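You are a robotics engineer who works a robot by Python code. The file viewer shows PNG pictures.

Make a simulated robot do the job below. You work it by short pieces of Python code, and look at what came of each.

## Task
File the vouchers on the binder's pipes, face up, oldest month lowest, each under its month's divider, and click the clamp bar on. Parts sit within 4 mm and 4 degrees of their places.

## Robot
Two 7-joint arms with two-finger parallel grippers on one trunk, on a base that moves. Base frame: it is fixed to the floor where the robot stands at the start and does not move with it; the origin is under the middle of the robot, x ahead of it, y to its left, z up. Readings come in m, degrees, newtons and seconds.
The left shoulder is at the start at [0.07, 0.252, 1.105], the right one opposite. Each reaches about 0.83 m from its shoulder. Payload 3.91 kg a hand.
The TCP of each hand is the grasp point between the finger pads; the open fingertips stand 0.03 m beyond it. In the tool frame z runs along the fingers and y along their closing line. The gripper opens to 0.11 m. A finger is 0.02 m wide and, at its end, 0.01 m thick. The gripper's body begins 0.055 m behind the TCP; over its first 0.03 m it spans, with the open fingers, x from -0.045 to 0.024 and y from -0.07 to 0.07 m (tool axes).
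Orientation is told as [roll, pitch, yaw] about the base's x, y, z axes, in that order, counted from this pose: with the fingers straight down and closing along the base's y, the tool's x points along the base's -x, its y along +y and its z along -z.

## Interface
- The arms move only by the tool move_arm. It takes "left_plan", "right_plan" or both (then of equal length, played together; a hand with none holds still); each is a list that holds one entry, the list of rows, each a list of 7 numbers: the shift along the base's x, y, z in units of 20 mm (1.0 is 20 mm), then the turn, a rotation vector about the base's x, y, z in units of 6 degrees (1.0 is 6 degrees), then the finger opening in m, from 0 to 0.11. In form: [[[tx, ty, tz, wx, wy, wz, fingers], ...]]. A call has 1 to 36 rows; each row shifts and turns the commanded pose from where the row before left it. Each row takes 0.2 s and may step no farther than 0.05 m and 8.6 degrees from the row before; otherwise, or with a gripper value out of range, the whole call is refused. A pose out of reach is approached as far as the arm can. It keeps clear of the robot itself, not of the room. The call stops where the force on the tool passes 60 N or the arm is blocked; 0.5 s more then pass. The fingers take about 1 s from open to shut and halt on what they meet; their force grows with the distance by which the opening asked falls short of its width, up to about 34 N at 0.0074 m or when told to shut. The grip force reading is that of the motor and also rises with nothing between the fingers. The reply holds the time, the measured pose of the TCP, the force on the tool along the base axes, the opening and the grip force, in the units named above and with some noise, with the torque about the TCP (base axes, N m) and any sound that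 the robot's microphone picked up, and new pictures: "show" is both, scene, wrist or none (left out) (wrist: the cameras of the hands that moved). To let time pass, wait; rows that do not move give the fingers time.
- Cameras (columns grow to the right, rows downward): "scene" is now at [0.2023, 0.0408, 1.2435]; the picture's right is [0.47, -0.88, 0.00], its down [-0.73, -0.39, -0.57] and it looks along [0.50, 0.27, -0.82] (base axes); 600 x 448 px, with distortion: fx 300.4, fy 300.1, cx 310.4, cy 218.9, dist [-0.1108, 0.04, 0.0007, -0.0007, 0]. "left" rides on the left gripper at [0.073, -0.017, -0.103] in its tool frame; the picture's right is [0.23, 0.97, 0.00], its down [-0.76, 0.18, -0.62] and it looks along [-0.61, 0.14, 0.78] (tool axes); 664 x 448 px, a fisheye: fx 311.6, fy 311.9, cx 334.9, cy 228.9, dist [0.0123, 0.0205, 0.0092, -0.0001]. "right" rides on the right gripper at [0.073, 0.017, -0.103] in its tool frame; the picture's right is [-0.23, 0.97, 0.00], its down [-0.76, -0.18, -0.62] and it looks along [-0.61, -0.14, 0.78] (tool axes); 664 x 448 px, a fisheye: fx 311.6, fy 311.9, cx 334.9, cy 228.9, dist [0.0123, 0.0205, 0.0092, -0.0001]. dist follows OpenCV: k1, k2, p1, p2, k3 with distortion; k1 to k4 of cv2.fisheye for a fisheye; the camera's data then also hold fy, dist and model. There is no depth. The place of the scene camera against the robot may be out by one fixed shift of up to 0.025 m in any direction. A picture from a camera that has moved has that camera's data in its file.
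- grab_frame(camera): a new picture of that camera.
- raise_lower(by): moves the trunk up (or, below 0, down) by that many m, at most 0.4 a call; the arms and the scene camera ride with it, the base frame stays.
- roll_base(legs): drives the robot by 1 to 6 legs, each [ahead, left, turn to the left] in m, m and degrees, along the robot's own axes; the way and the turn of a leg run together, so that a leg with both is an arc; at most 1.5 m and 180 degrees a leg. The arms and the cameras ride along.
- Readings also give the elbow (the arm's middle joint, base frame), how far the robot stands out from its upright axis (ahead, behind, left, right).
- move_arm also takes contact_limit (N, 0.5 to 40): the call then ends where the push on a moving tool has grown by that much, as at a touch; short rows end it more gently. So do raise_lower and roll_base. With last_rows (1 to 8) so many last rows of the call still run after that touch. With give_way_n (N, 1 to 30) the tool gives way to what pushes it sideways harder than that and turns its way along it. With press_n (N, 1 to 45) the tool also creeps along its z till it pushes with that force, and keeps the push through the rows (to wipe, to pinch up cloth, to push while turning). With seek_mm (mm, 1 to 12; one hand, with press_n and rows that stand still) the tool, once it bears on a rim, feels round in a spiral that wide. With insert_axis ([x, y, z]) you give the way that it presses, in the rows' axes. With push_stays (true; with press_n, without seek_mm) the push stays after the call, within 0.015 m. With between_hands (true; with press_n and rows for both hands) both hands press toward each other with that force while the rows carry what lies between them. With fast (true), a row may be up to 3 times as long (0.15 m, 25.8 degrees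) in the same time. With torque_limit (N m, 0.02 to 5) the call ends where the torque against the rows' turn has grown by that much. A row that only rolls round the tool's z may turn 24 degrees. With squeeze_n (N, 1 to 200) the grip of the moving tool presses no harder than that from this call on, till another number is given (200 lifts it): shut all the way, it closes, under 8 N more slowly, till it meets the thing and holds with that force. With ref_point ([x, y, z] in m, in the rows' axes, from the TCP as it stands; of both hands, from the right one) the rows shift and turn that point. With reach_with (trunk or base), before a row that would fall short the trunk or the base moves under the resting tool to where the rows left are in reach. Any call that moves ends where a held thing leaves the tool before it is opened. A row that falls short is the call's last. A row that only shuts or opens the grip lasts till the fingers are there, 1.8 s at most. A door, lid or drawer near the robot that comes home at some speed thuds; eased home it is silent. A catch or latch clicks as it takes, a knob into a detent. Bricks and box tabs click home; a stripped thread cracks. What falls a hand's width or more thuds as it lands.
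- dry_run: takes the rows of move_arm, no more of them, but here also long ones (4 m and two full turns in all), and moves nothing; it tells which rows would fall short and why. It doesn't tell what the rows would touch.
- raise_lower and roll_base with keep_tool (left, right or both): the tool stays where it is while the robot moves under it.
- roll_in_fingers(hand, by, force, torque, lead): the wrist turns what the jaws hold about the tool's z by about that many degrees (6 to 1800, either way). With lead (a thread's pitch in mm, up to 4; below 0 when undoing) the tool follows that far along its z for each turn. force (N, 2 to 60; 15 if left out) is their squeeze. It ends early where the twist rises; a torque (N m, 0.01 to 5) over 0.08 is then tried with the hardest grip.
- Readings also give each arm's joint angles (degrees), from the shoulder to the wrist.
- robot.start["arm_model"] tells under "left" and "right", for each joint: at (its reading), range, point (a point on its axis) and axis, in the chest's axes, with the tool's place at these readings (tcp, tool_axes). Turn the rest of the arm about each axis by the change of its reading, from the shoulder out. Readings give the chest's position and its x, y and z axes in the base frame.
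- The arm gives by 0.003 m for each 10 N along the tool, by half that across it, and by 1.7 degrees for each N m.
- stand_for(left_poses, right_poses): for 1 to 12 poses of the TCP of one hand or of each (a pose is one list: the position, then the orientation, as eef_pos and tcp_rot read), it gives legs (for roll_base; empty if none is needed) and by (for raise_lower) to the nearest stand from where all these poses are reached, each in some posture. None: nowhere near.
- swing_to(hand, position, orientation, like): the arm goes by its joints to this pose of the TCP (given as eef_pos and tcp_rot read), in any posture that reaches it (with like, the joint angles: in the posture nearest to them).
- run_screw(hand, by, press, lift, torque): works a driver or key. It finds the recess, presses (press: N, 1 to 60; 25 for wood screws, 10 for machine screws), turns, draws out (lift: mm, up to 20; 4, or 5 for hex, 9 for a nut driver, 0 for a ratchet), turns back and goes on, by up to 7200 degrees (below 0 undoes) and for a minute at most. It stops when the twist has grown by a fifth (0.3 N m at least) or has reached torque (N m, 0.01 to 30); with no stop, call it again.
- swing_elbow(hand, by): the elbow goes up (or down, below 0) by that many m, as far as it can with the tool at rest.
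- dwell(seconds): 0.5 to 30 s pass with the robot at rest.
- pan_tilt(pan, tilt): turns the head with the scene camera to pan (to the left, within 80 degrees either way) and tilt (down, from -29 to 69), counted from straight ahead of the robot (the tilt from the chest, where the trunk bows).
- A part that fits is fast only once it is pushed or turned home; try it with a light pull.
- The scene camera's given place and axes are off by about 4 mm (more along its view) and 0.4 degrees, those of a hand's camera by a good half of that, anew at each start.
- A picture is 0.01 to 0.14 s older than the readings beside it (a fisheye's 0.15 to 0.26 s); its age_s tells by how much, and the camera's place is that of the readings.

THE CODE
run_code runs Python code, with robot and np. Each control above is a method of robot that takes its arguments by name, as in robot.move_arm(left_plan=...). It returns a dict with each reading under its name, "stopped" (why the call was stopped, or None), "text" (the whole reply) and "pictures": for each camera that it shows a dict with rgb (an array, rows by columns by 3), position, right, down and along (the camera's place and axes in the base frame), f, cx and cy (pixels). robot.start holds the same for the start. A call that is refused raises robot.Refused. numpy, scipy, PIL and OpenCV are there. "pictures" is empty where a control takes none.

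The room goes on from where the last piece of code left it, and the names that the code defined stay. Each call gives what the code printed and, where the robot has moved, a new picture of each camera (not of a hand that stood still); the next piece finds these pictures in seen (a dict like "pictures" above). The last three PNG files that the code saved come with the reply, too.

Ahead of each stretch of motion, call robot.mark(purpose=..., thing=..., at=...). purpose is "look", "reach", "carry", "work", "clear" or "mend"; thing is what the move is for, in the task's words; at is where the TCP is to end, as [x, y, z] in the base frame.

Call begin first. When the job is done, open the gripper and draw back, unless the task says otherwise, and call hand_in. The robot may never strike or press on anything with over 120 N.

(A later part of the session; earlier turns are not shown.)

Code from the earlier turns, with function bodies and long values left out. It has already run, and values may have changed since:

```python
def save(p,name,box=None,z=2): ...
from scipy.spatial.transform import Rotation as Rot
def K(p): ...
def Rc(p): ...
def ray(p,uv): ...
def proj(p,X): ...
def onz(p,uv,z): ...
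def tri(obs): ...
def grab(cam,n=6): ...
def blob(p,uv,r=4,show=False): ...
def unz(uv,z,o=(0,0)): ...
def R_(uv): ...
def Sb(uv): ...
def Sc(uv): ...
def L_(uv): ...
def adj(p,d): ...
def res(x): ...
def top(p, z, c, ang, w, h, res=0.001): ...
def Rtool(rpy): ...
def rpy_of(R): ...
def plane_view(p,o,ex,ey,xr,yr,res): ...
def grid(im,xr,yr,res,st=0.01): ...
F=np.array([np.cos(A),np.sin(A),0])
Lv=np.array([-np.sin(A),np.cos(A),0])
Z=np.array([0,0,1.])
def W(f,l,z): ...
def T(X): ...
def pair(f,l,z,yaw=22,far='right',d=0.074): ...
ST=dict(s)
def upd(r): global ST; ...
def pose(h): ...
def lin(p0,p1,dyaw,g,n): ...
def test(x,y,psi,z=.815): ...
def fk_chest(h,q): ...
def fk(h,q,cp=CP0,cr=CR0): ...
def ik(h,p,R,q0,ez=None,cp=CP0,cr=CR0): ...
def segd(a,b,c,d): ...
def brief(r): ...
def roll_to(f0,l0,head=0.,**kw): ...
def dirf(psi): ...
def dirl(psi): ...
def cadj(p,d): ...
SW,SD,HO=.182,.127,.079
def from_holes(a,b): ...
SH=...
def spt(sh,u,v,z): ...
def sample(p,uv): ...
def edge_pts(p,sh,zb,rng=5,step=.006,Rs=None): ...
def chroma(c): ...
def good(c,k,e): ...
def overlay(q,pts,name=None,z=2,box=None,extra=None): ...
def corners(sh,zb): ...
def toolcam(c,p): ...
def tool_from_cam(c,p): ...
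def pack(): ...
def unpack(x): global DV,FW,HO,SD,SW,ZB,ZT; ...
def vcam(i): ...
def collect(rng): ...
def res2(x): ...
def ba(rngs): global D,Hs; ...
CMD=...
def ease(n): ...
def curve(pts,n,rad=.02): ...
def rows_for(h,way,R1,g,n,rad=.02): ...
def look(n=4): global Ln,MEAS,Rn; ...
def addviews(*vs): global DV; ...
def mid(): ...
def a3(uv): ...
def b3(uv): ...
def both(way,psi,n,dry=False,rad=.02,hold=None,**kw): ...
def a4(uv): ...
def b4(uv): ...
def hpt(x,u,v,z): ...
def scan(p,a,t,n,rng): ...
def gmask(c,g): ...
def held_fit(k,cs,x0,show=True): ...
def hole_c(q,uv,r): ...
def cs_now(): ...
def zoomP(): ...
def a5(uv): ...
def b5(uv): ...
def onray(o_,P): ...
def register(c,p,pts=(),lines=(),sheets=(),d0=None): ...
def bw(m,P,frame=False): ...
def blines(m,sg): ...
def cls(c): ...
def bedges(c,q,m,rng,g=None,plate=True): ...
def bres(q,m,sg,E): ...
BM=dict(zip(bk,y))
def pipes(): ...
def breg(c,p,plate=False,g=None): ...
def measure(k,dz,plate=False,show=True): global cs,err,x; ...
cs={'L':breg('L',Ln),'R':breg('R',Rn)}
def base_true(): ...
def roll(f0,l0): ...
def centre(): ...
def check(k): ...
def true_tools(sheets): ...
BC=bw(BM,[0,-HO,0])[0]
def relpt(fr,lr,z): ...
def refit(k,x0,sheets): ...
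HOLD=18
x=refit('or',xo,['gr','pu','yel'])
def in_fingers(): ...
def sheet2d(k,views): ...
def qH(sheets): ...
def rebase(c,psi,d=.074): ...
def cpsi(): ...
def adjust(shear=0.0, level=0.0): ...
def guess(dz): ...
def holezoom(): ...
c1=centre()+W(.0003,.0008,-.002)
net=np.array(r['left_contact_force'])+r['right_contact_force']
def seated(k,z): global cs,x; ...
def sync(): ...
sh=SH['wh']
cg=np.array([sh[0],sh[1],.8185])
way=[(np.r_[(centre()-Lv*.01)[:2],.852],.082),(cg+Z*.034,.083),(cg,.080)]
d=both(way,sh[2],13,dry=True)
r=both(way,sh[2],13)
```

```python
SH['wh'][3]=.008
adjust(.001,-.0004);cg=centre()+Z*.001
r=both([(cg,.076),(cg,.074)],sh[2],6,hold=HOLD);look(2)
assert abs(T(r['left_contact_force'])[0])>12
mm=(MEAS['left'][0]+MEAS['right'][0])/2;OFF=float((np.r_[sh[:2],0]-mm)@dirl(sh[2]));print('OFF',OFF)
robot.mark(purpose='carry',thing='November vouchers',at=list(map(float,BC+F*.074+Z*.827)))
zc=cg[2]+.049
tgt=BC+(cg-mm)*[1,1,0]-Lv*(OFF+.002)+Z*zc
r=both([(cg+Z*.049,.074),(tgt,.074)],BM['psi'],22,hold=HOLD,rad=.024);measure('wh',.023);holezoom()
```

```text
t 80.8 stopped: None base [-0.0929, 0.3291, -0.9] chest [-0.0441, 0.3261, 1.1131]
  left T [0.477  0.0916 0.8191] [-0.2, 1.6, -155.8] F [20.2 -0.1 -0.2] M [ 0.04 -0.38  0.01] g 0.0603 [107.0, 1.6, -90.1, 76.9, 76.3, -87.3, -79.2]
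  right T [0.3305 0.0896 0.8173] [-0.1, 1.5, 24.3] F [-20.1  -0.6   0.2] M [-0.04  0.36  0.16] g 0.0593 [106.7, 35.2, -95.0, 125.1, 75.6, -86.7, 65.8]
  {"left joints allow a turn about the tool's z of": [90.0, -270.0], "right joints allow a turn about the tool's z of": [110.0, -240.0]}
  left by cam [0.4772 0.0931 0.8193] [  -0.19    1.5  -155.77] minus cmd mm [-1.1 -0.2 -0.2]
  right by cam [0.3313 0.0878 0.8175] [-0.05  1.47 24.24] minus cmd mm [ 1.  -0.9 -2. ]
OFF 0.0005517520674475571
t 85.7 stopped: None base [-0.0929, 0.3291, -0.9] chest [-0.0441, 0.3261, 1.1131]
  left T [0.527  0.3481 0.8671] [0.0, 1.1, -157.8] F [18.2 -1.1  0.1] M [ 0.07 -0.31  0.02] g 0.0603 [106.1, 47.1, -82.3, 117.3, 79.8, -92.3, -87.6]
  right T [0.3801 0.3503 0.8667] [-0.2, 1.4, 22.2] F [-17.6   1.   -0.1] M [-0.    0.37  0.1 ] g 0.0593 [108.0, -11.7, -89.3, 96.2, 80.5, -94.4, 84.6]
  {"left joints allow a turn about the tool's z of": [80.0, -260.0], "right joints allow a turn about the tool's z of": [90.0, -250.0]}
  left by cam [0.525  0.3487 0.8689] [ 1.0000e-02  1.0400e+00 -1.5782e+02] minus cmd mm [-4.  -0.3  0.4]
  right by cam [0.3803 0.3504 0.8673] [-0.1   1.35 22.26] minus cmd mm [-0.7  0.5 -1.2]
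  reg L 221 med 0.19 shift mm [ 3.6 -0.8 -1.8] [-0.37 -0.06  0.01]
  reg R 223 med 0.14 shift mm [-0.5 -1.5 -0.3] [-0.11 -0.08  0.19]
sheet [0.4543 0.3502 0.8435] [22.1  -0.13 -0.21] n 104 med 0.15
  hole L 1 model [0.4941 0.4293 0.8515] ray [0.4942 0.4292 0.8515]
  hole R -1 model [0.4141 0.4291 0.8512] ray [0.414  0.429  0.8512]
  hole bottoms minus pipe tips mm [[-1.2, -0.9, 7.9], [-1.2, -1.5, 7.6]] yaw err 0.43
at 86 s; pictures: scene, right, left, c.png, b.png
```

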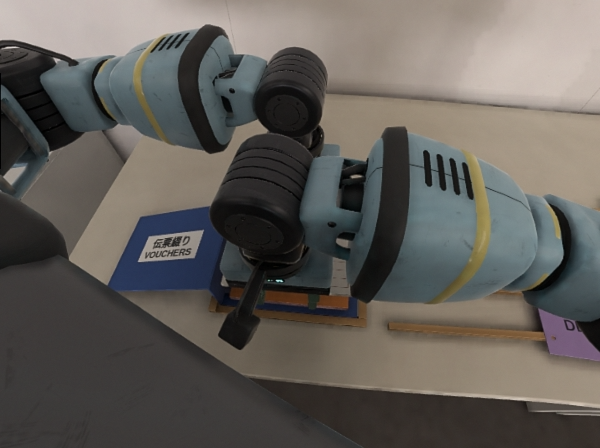

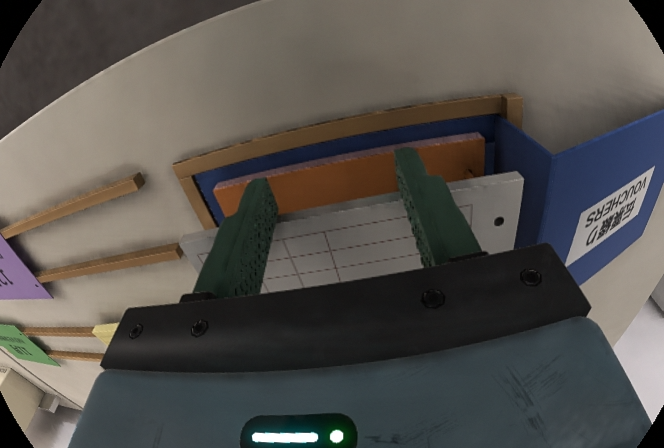

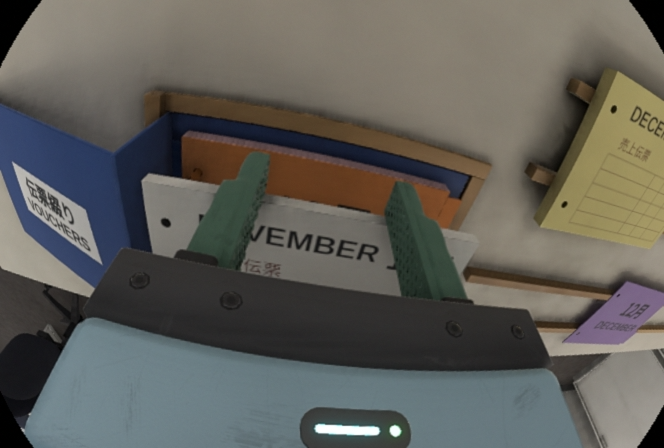

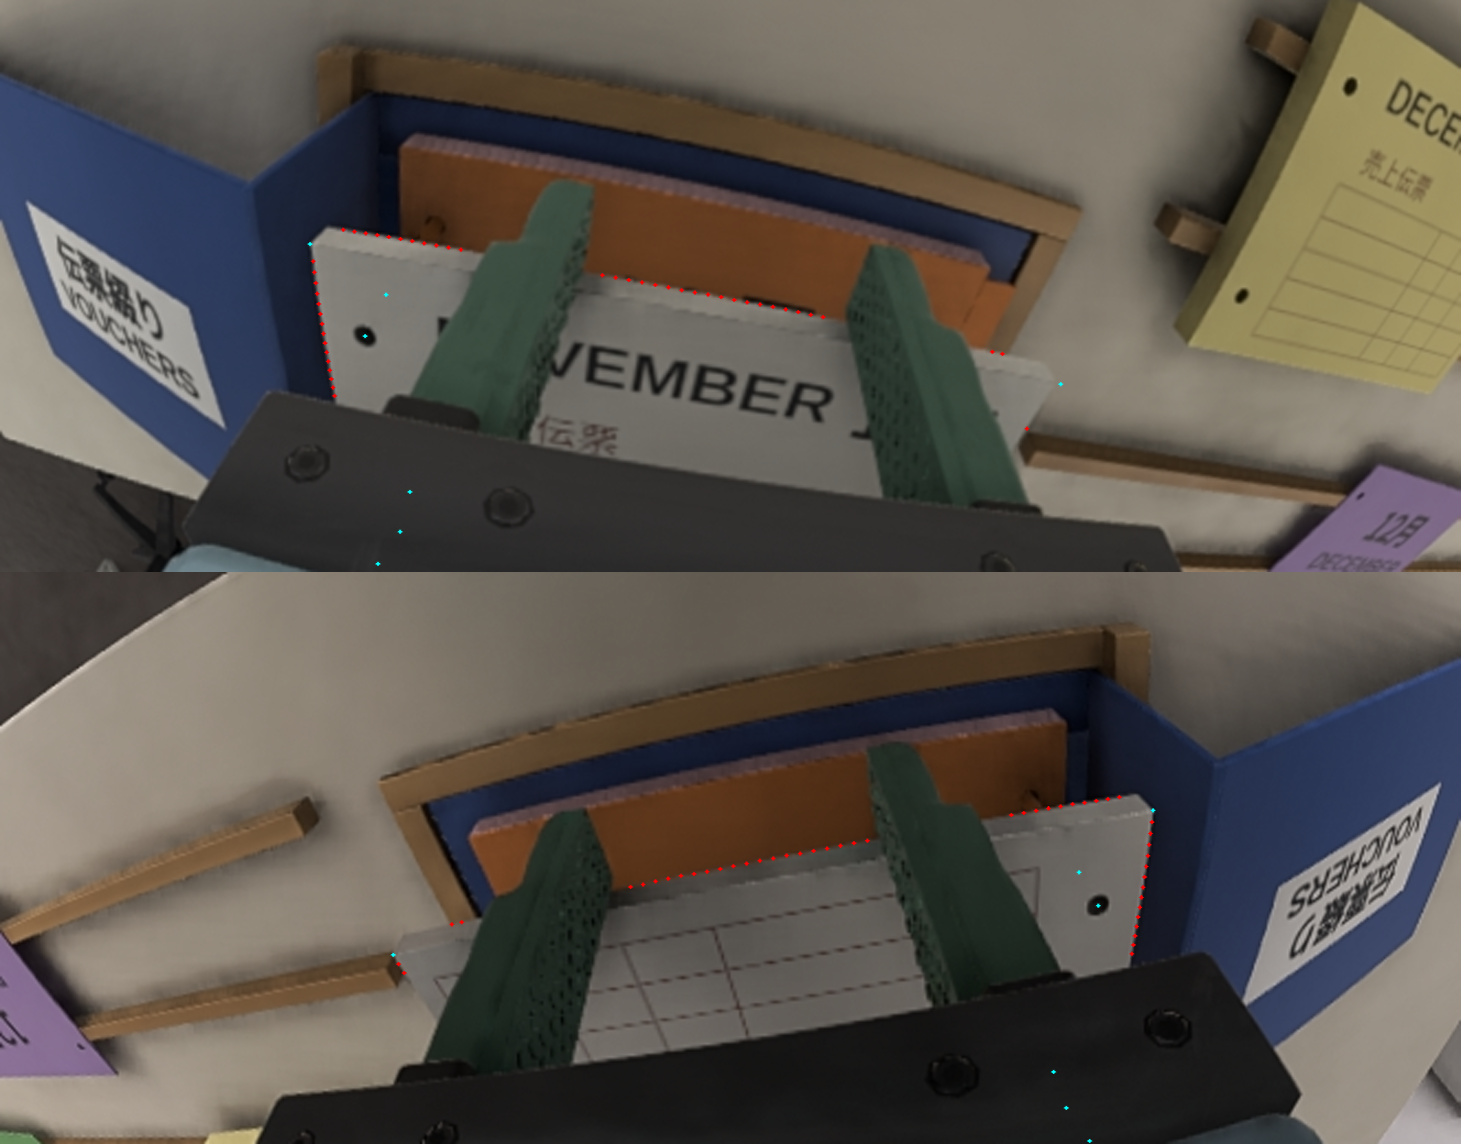

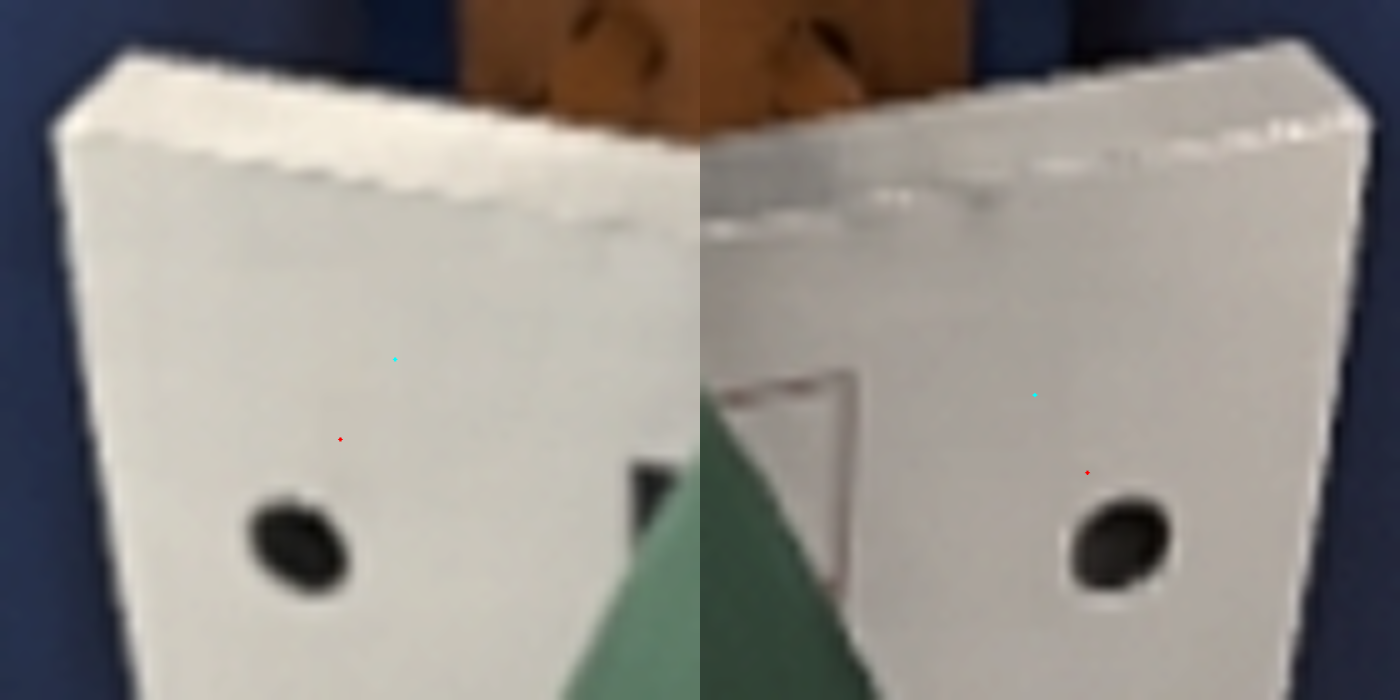

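```python
def engage(k,dz,depth=.003):
    ye=np.radians(x[3]-BM['psi']);hz=(hpt(x,[0],[HO],[0])[0][2]-BM['ztip'])
    e=T(err);c1=centre()+W(-e[0]-ye*(HO+OFF),-e[1]*.9,-min(.003,hz-.004))
    r=both([(c1,.074),(np.r_[c1[:2],centre()[2]-hz-depth],.074)],cpsi()-np.degrees(ye),6,hold=HOLD,rad=.001)
    print('net',T(np.array(r['left_contact_force'])+r['right_contact_force']).round(1));measure(k,dz);holezoom()
engage('wh',.023)
```

```text
t 87.2 stopped: None base [-0.0929, 0.3291, -0.9] chest [-0.0441, 0.3262, 1.1131]
  left T [0.5282 0.3497 0.8573] [0.0, 1.3, -158.1] F [17.   0.5 -0.8] M [ 0.08 -0.28 -0.04] g 0.0603 [105.1, 47.1, -82.9, 117.1, 78.4, -91.4, -88.1]
  right T [0.3812 0.3513 0.8578] [-0.2, 1.0, 21.9] F [-18.6  -0.3  -0.5] M [-0.06  0.34  0.02] g 0.0593 [107.1, -11.9, -90.4, 95.7, 79.2, -93.5, 84.7]
  {"left joints allow a turn about the tool's z of": [80.0, -260.0], "right joints allow a turn about the tool's z of": [90.0, -250.0]}
net [-1.5  0.2 -1.3]
  left by cam [0.5273 0.3493 0.8581] [-6.0000e-02  1.2600e+00 -1.5815e+02] minus cmd mm [-2.3 -0.3  0.3]
  right by cam [0.3827 0.3528 0.8559] [-0.09  1.04 21.95] minus cmd mm [ 1.1  1.2 -1.8]
  reg L 213 med 0.18 shift mm [ 1.7 -0.2  0.1] [-0.32  0.01 -0.06]
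  reg R 210 med 0.14 shift mm [-2.6 -1.7  0.9] [-0.18 -0.    0.17]
sheet [0.4546 0.3519 0.8341] [21.83 -0.07 -0.12] n 105 med 0.11
  hole L 1 model [0.4948 0.4307 0.8421] ray [0.4949 0.4307 0.8421]
  hole R -1 model [0.4148 0.431  0.8419] ray [0.4146 0.4309 0.8419]
  hole bottoms minus pipe tips mm [[-0.6, 0.5, -1.5], [-0.6, 0.3, -1.7]] yaw err 0.16
at 87 s; pictures: scene, right, left, c.png, b.png
```

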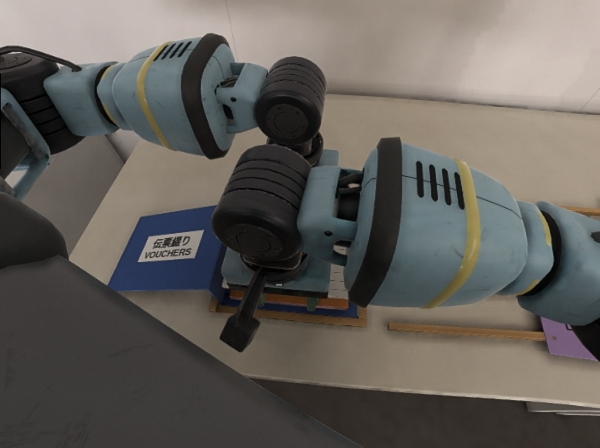

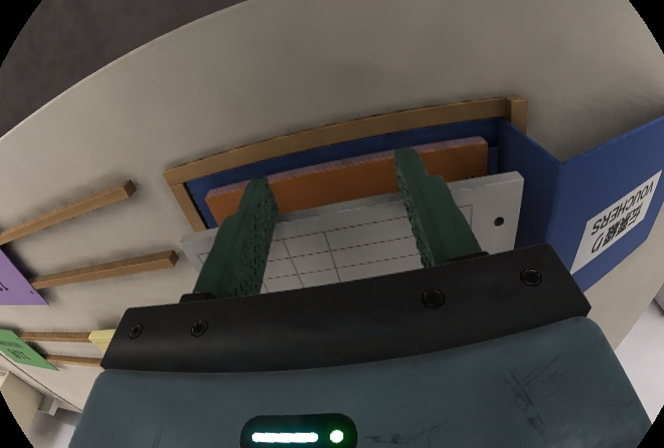

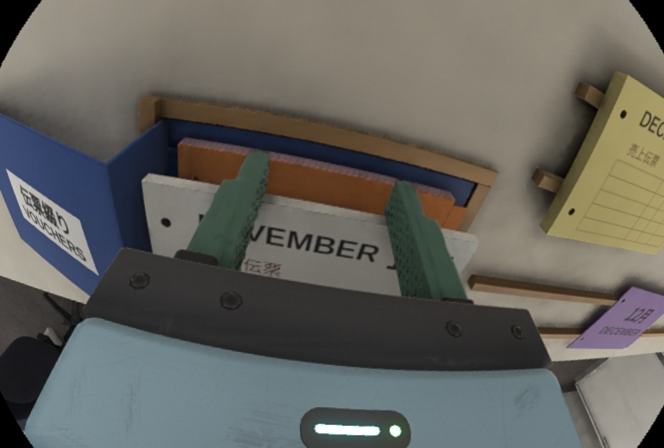

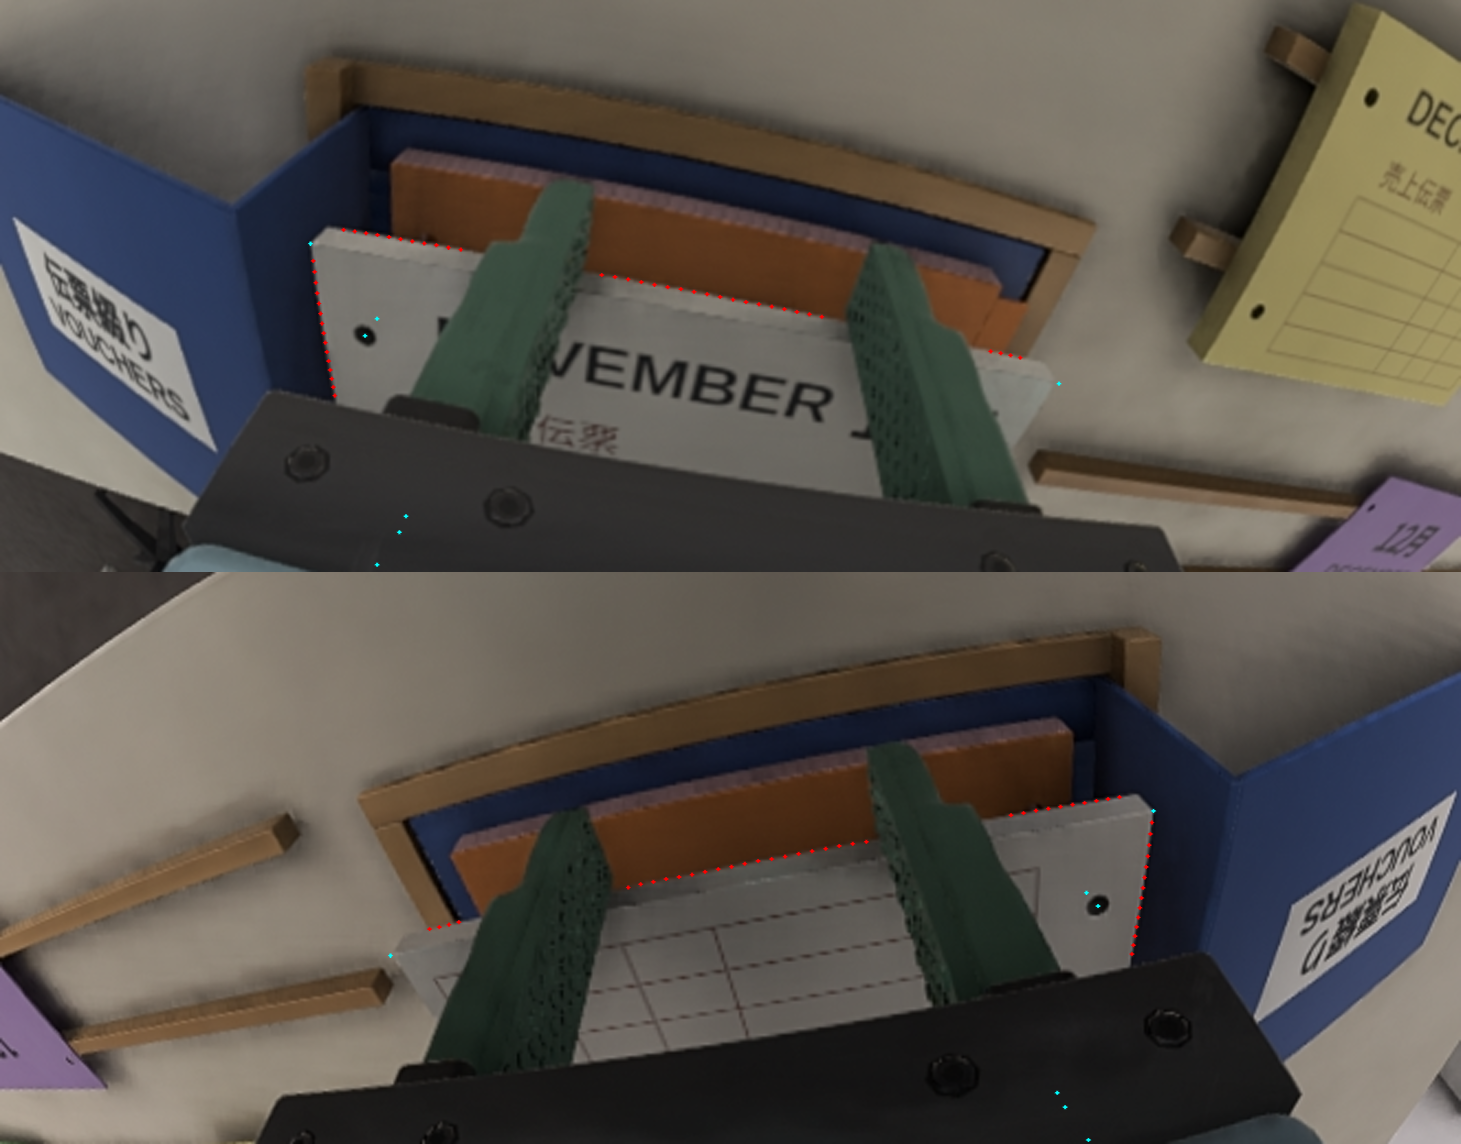

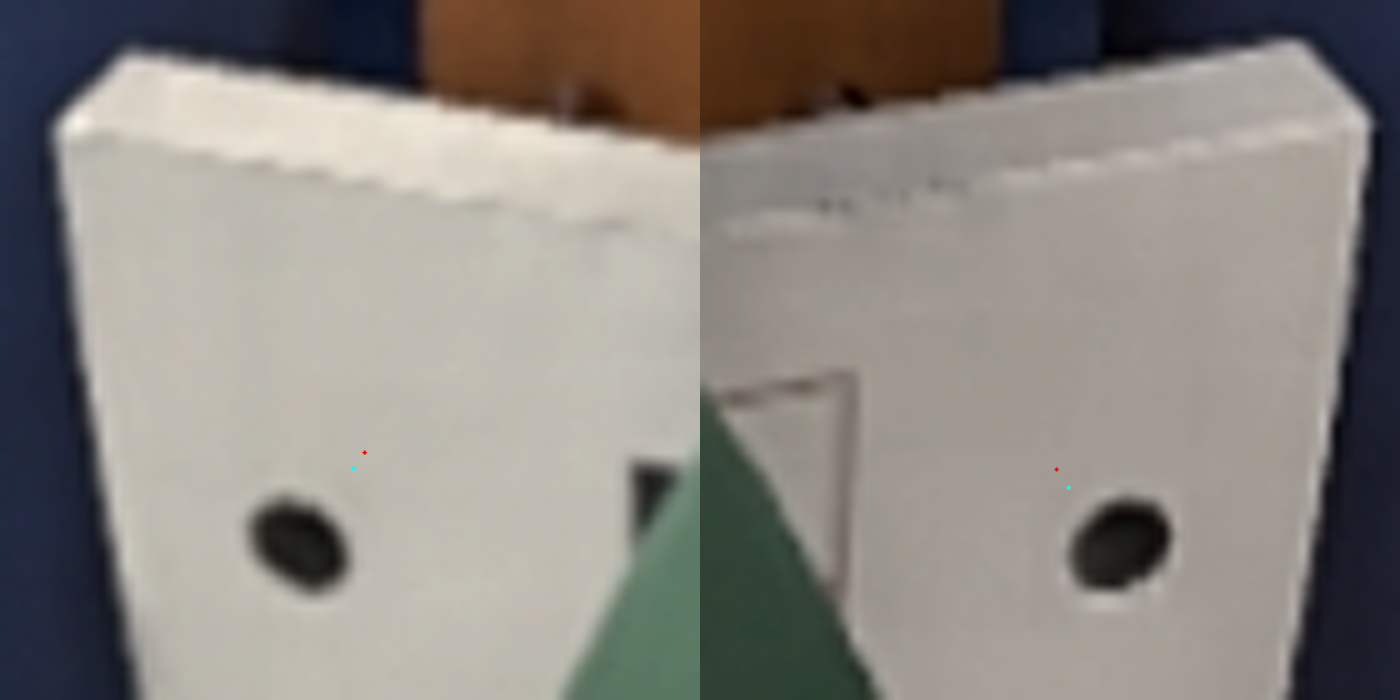

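```python
def lower_release(k,name,ztop):
    zt=min(MEAS[h][0][2] for h in MEAS);dz=zt-(ztop+.0305)
    r=both([(centre()-err*.6-Z*dz,.074)],cpsi(),max(3,int(dz/.005)),hold=HOLD)
    net=np.array(r['left_contact_force'])+r['right_contact_force'];print('net',T(net));assert np.linalg.norm(net)<10
    robot.mark(purpose='clear',thing=name,at=list(map(float,centre()+F*.08)))
    r=both([(centre(),.086)],cpsi(),4);seated(k,ztop)
lower_release('wh','November vouchers',.796)
```

```text
t 88.6 stopped: None base [-0.0929, 0.3291, -0.9] chest [-0.0441, 0.3261, 1.1131]
  left T [0.5283 0.3493 0.8278] [-0.2, 1.1, -158.4] F [17.8 -0.3 -0.1] M [ 0.03 -0.37 -0.13] g 0.0603 [102.1, 46.7, -84.4, 115.6, 75.1, -88.9, -89.1]
  right T [0.3805 0.3519 0.8262] [-0.1, 1.3, 21.5] F [-18.6  -0.   -1.3] M [-0.    0.34  0.02] g 0.0593 [104.3, -11.8, -93.2, 94.3, 76.5, -91.2, 84.1]
  {"left joints allow a turn about the tool's z of": [80.0, -270.0], "right joints allow a turn about the tool's z of": [100.0, -250.0]}
net [-0.78107427 -0.33154636 -1.4       ]
t 89.7 stopped: None base [-0.0929, 0.3292, -0.9] chest [-0.0442, 0.3261, 1.1131]
  left T [0.5342 0.3493 0.8258] [-0.2, -0.1, -158.8] F [ 0.2 -0.1 -0.5] M [ 0.02 -0.01  0.02] g 0.0603 [102.0, 46.5, -84.2, 113.7, 76.3, -88.6, -91.1]
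  right T [0.377  0.3505 0.8299] [0.0, 0.1, 20.9] F [-0.3  0.1  0.4] M [0. 0. 0.] g 0.0593 [104.4, -11.1, -93.3, 96.5, 75.3, -91.4, 86.0]
  {"left joints allow a turn about the tool's z of": [80.0, -270.0], "right joints allow a turn about the tool's z of": [90.0, -260.0]}
  left by cam [0.5348 0.3492 0.8265] [-7.0000e-02 -1.5000e-01 -1.5867e+02] minus cmd mm [-7.2  0.1 -1.9]
  right by cam [0.3773 0.3488 0.8283] [-0.    0.12 21.  ] minus cmd mm [ 7.3 -2.7  0. ]
  reg L 159 med 0.28 shift mm [-2.  -1.3  0.1] [-0.14 -0.19 -0.01]
  reg R 111 med 0.14 shift mm [ 1.3  0.2 -0.2] [-0.03  0.22  0.09]
sheet [0.4553 0.3509 0.7971] [21.22  0.2  -0.56] n 111 med 0.33
  hole L 1 model [0.4963 0.4292 0.8057] ray [0.496  0.4295 0.8057]
  hole R -1 model [0.4163 0.4303 0.8049] ray [0.4171 0.432  0.8049]
at 90 s; pictures: scene, right, left, c.png
```

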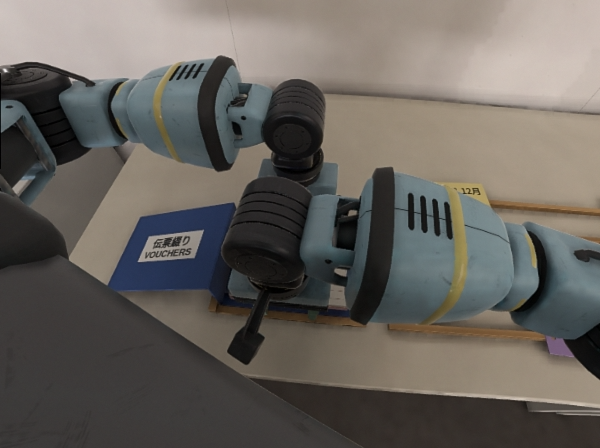

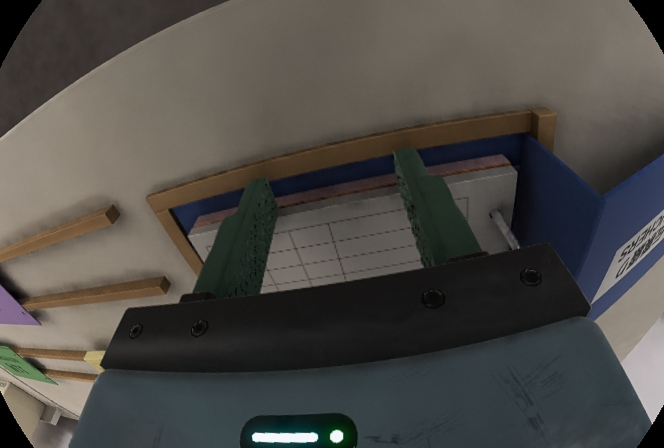

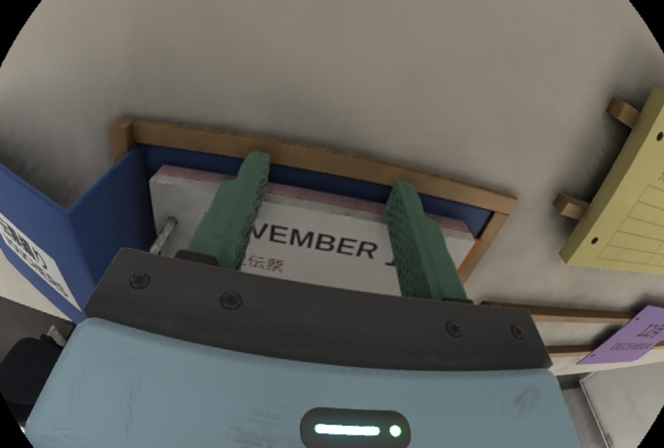

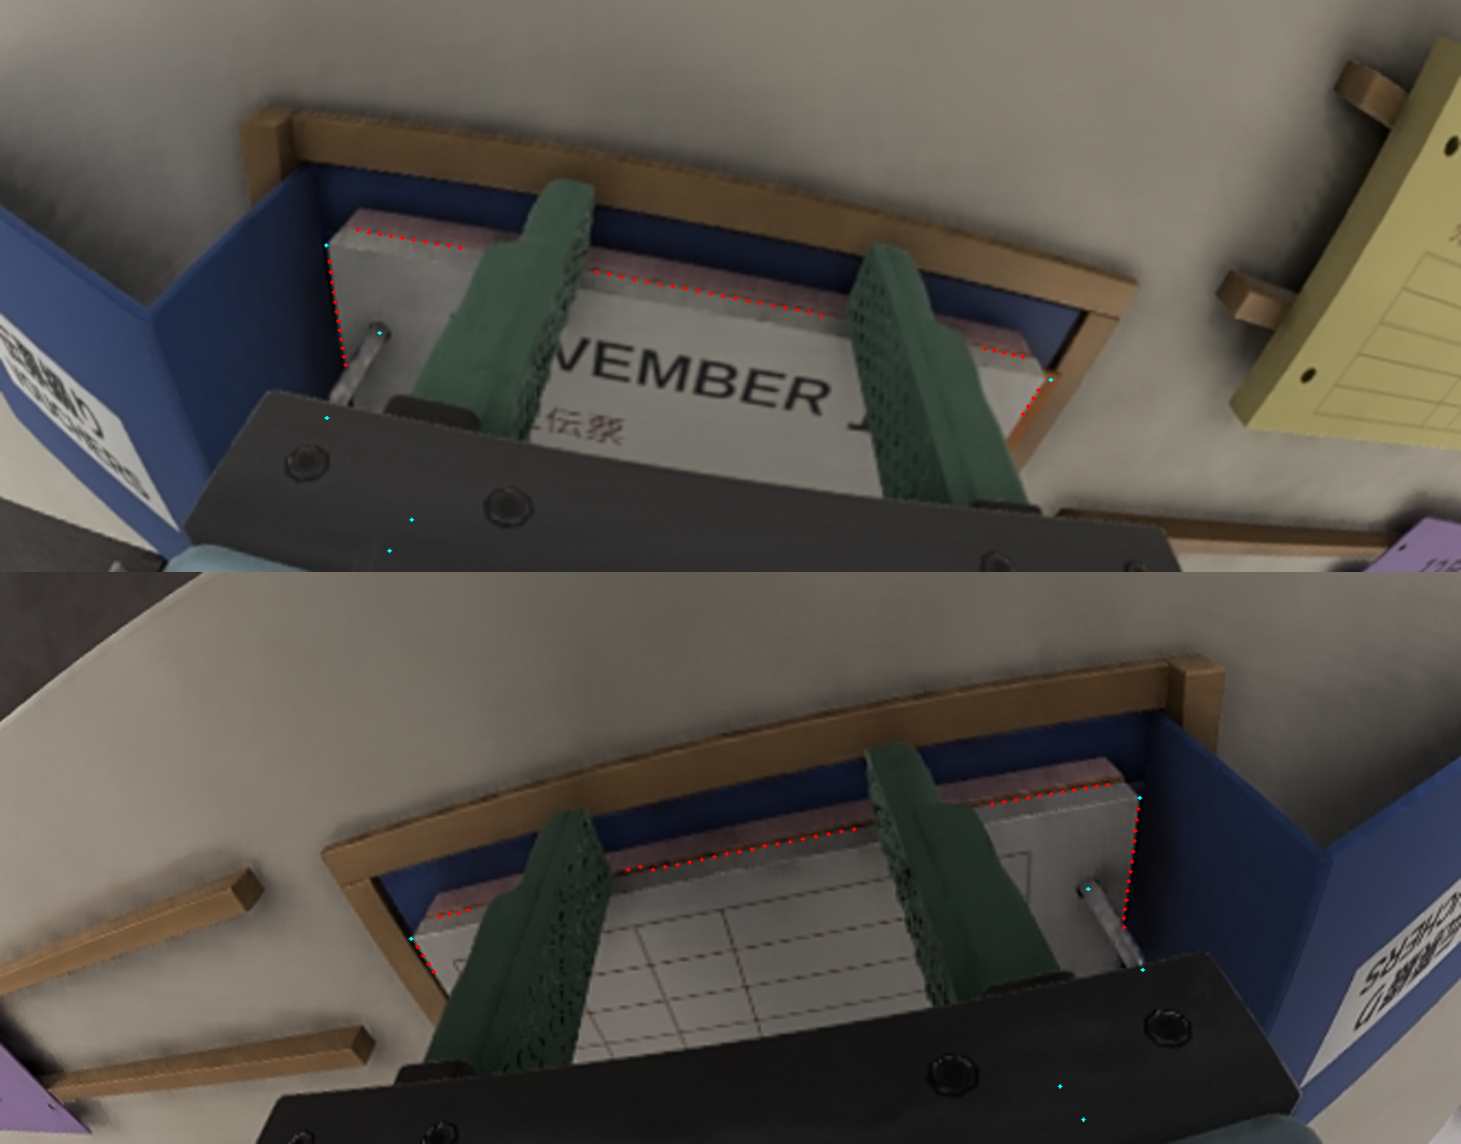

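```python
sync();sh=SH['gr'];cg=np.array([sh[0],sh[1],.8165]);t_=T(cg)
hov=relpt(t_[0]-.04,t_[1]+.205,.853)
way=[(np.r_[centre()[:2],.853],.081),(hov,.082)]
d=both(way+[(hov-Z*.04,.072)],sh[2],16,dry=True);print(d);assert d.startswith('every')
robot.mark(purpose='reach',thing='November divider',at=list(map(float,cg+dirf(sh[2])*.074)))
r=both(way,sh[2],8)
r=roll(.04,-.205);look(3)
def sync2():
    for h in CMD: CMD[h]=((2*MEAS[h][0]+np.array(ST[h+'_eef_pos']))/3,Rot.from_matrix([MEAS[h][1],CMD[h][1]]).mean().as_matrix())
sync2()
way=[(cg+Z*.025,.082),(cg,.080)];d=both(way,sh[2],5,dry=True);print(d);assert d.startswith('every')
r=both(way,sh[2],5);look(3);in_fingers()
```

```text
every row is in reach
t 91.8 stopped: None base [-0.0929, 0.3291, -0.9] chest [-0.0442, 0.3262, 1.1134]
  left T [0.6554 0.1865 0.8509] [-0.5, 0.0, -161.8] F [-0.2 -0.1  0.6] M [-0.02  0.01 -0.03] g 0.0603 [109.6, 13.0, -83.1, 59.0, 79.1, -89.4, -115.5]
  right T [0.491  0.2009 0.8535] [0.0, 0.1, 18.1] F [ 0.3 -0.2 -0.9] M [ 0.02 -0.01  0.02] g 0.0593 [108.6, 4.7, -87.1, 85.9, 79.2, -91.2, 61.9]
  {"left joints allow a turn about the tool's z of": [50.0, -290.0], "right joints allow a turn about the tool's z of": [110.0, -230.0]}
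t 96.7 stopped: None base [0.114, -0.1706, -1.3] chest [0.167, -0.1723, 1.1138]
  left T [ 0.6626 -0.3585  0.8512] [-0.5, 0.1, -162.3] F [-0.6  0.4  1. ] M [-0.01  0.01 -0.02] g 0.0603 [109.6, 13.1, -83.1, 59.3, 79.0, -89.3, -115.3]
  right T [ 0.4982 -0.3424  0.8538] [0.0, 0.0, 17.6] F [ 0.3  0.2 -0.3] M [ 0.    0.   -0.02] g 0.0593 [108.6, 4.6, -87.1, 85.8, 79.1, -91.2, 62.0]
base [ 0.0425 -0.2018  0.    ] -1.21
  left by cam [ 0.6631 -0.3591  0.8518] [  -0.36    0.2  -162.26] minus cmd mm [-0.5 -2.7 -1.2]
  right by cam [ 0.4987 -0.3448  0.8536] [ 0.02  0.09 17.74] minus cmd mm [-1.3 -0.9  0.6]
every row is in reach
t 97.9 stopped: None base [0.114, -0.1708, -1.3] chest [0.1671, -0.1728, 1.1137]
  left T [ 0.6606 -0.3545  0.8163] [-0.4, 0.1, -161.7] F [ 0.   0.  -0.3] M [ 0.    0.   -0.01] g 0.0603 [106.4, 13.2, -83.7, 58.8, 77.1, -86.5, -115.1]
  right T [ 0.5021 -0.3447  0.8162] [-0.1, 0.0, 18.2] F [ 0.9  0.3 -0.1] M [ 0.    0.01 -0.01] g 0.0593 [105.2, 3.9, -89.2, 83.1, 76.0, -88.2, 59.9]
  {"left joints allow a turn about the tool's z of": [50.0, -290.0], "right joints allow a turn about the tool's z of": [130.0, -230.0]}
  left by cam [ 0.6606 -0.3547  0.818 ] [-3.4000e-01  2.0000e-02 -1.6181e+02] minus cmd mm [-0.7 -0.   1.5]
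  right by cam [ 0.5033 -0.3442  0.8148] [ 0.05  0.07 18.26] minus cmd mm [ 1.6 -0.3 -1.7]
at 98 s; pictures: scene, right, left, a.png
```

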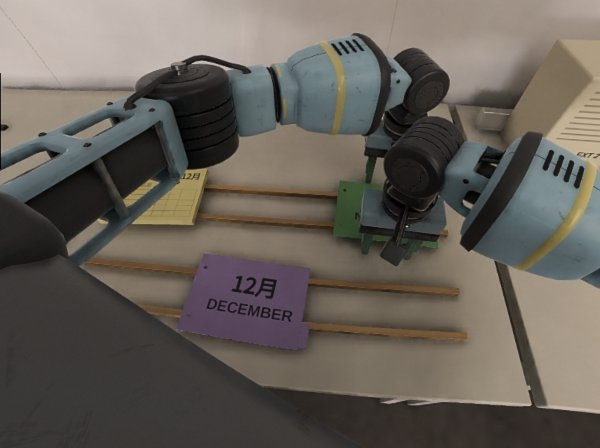

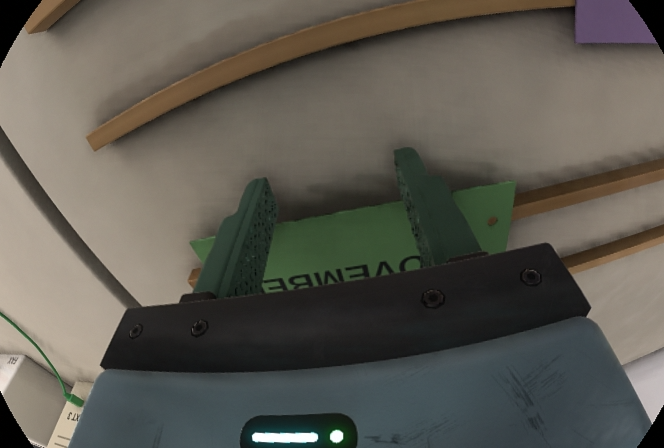

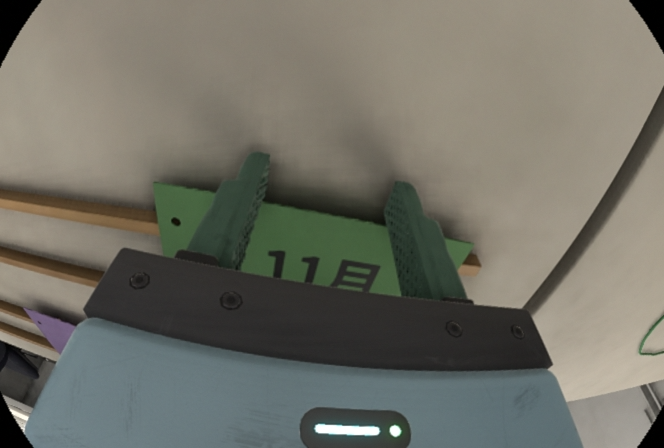

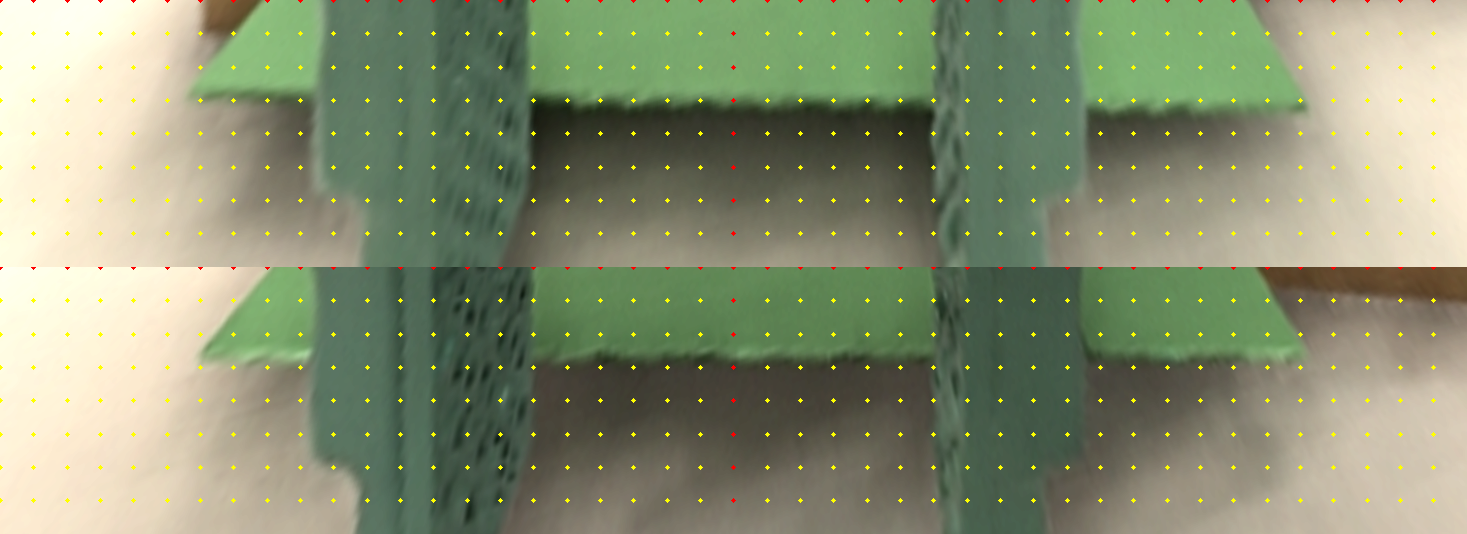

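```python
adjust(0,-.001);cg=centre()
r=both([(cg,.076),(cg,.074)],sh[2],6,hold=HOLD);look(2)
assert abs(T(r['left_contact_force'])[0])>12
OFF=.002
robot.mark(purpose='carry',thing='November divider',at=list(map(float,BC+F*.074+Z*.835)))
zc=cg[2]+.049
r=both([(cg+Z*.025,.074),(relpt(.42,-.05,zc),.074)],BM['psi']-.4,20,hold=HOLD,rad=.012);look(2);in_fingers()
assert abs(T(r['left_contact_force'])[0])>12
r=roll(.035,.355);measure('gr',.022)
```

```text
t 99.5 stopped: None base [0.114, -0.1708, -1.3] chest [0.167, -0.1733, 1.114]
  left T [ 0.6556 -0.353   0.8159] [-0.4, 1.6, -161.4] F [21.  -2.7  0.4] M [-0.01 -0.49 -0.02] g 0.0603 [106.2, 14.9, -83.8, 63.1, 75.6, -86.3, -112.2]
  right T [ 0.5106 -0.3427  0.8155] [0.0, 1.5, 18.5] F [-20.7   1.1   1.4] M [0.05 0.47 0.06] g 0.0593 [105.3, 2.3, -88.7, 79.3, 77.2, -88.9, 57.3]
  {"left joints allow a turn about the tool's z of": [60.0, -290.0], "right joints allow a turn about the tool's z of": [120.0, -230.0]}
  left by cam [ 0.6541 -0.3511  0.8178] [  -0.4     1.64 -161.44] minus cmd mm [-1.3  3.2  1.3]
  right by cam [ 0.509  -0.3445  0.8157] [-1.000e-02  1.530e+00  1.861e+01] minus cmd mm [ 1.3 -0.2 -0.8]
t 104.0 stopped: None base [0.114, -0.1708, -1.3] chest [0.1671, -0.1733, 1.114]
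  left T [ 0.5353 -0.2543  0.8638] [-0.1, 1.3, -158.6] F [18.2  1.1 -0.1] M [-0.17 -0.43 -0.16] g 0.0607 [103.9, 36.7, -79.5, 109.8, 77.4, -95.2, -86.1]
  right T [ 0.39   -0.2516  0.8656] [0.2, 1.1, 21.4] F [-17.8  -1.8   0. ] M [ 0.17  0.37 -0.12] g 0.0599 [104.9, -2.0, -86.4, 103.9, 77.8, -97.3, 82.3]
  {"left joints allow a turn about the tool's z of": [80.0, -260.0], "right joints allow a turn about the tool's z of": [90.0, -250.0]}
  left by cam [ 0.5363 -0.254   0.8655] [ 2.0000e-02  1.1700e+00 -1.5868e+02] minus cmd mm [ 0.2 -0.4  0. ]
  right by cam [ 0.3884 -0.254   0.8642] [ 0.2   0.99 21.27] minus cmd mm [ 0.3 -2.2 -1.3]
t 108.7 stopped: None base [-0.0986, 0.3249, -1.2] chest [-0.043, 0.3231, 1.1142]
  left T [0.5272 0.2872 0.8652] [0.0, 1.5, -158.3] F [17.5  2.2 -0.3] M [-0.22 -0.43 -0.21] g 0.0607 [104.0, 36.8, -79.6, 110.0, 77.2, -95.3, -85.8]
  right T [0.3808 0.2889 0.8655] [0.1, 1.1, 21.5] F [-17.5  -0.8  -0.6] M [ 0.15  0.4  -0.03] g 0.0599 [104.9, -2.0, -86.4, 103.9, 77.8, -97.3, 82.1]
base [0.0333 0.336  0.    ] -1.03
  left by cam [0.5274 0.2875 0.8668] [ 4.0000e-02  1.3700e+00 -1.5836e+02] minus cmd mm [-0.4 -0.7  1.3]
  right by cam [0.3808 0.2872 0.865 ] [ 0.09  1.08 21.68] minus cmd mm [ 0.9 -1.9 -0.5]
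  reg L 129 med 0.2 shift mm [ 0.5 -2.  -0.8] [-0.26  0.07  0.01]
  reg R 104 med 0.14 shift mm [-1.1 -2.  -0.7] [-0.16  0.05  0.25]
sheet [0.4543 0.2858 0.844 ] [21.59 -0.08 -0.87] n 118 med 0.78
  hole L 1 model [0.4949 0.3645 0.8452] ray [0.4943 0.3648 0.8452]
  hole R -1 model [0.4149 0.365  0.844 ] ray [0.4147 0.3645 0.844 ]
  hole bottoms minus pipe tips mm [[-0.5, -65.7, 8.9], [-0.5, -65.6, 7.7]] yaw err -0.08
at 109 s; pictures: scene, right, left, a.png, c.png
```

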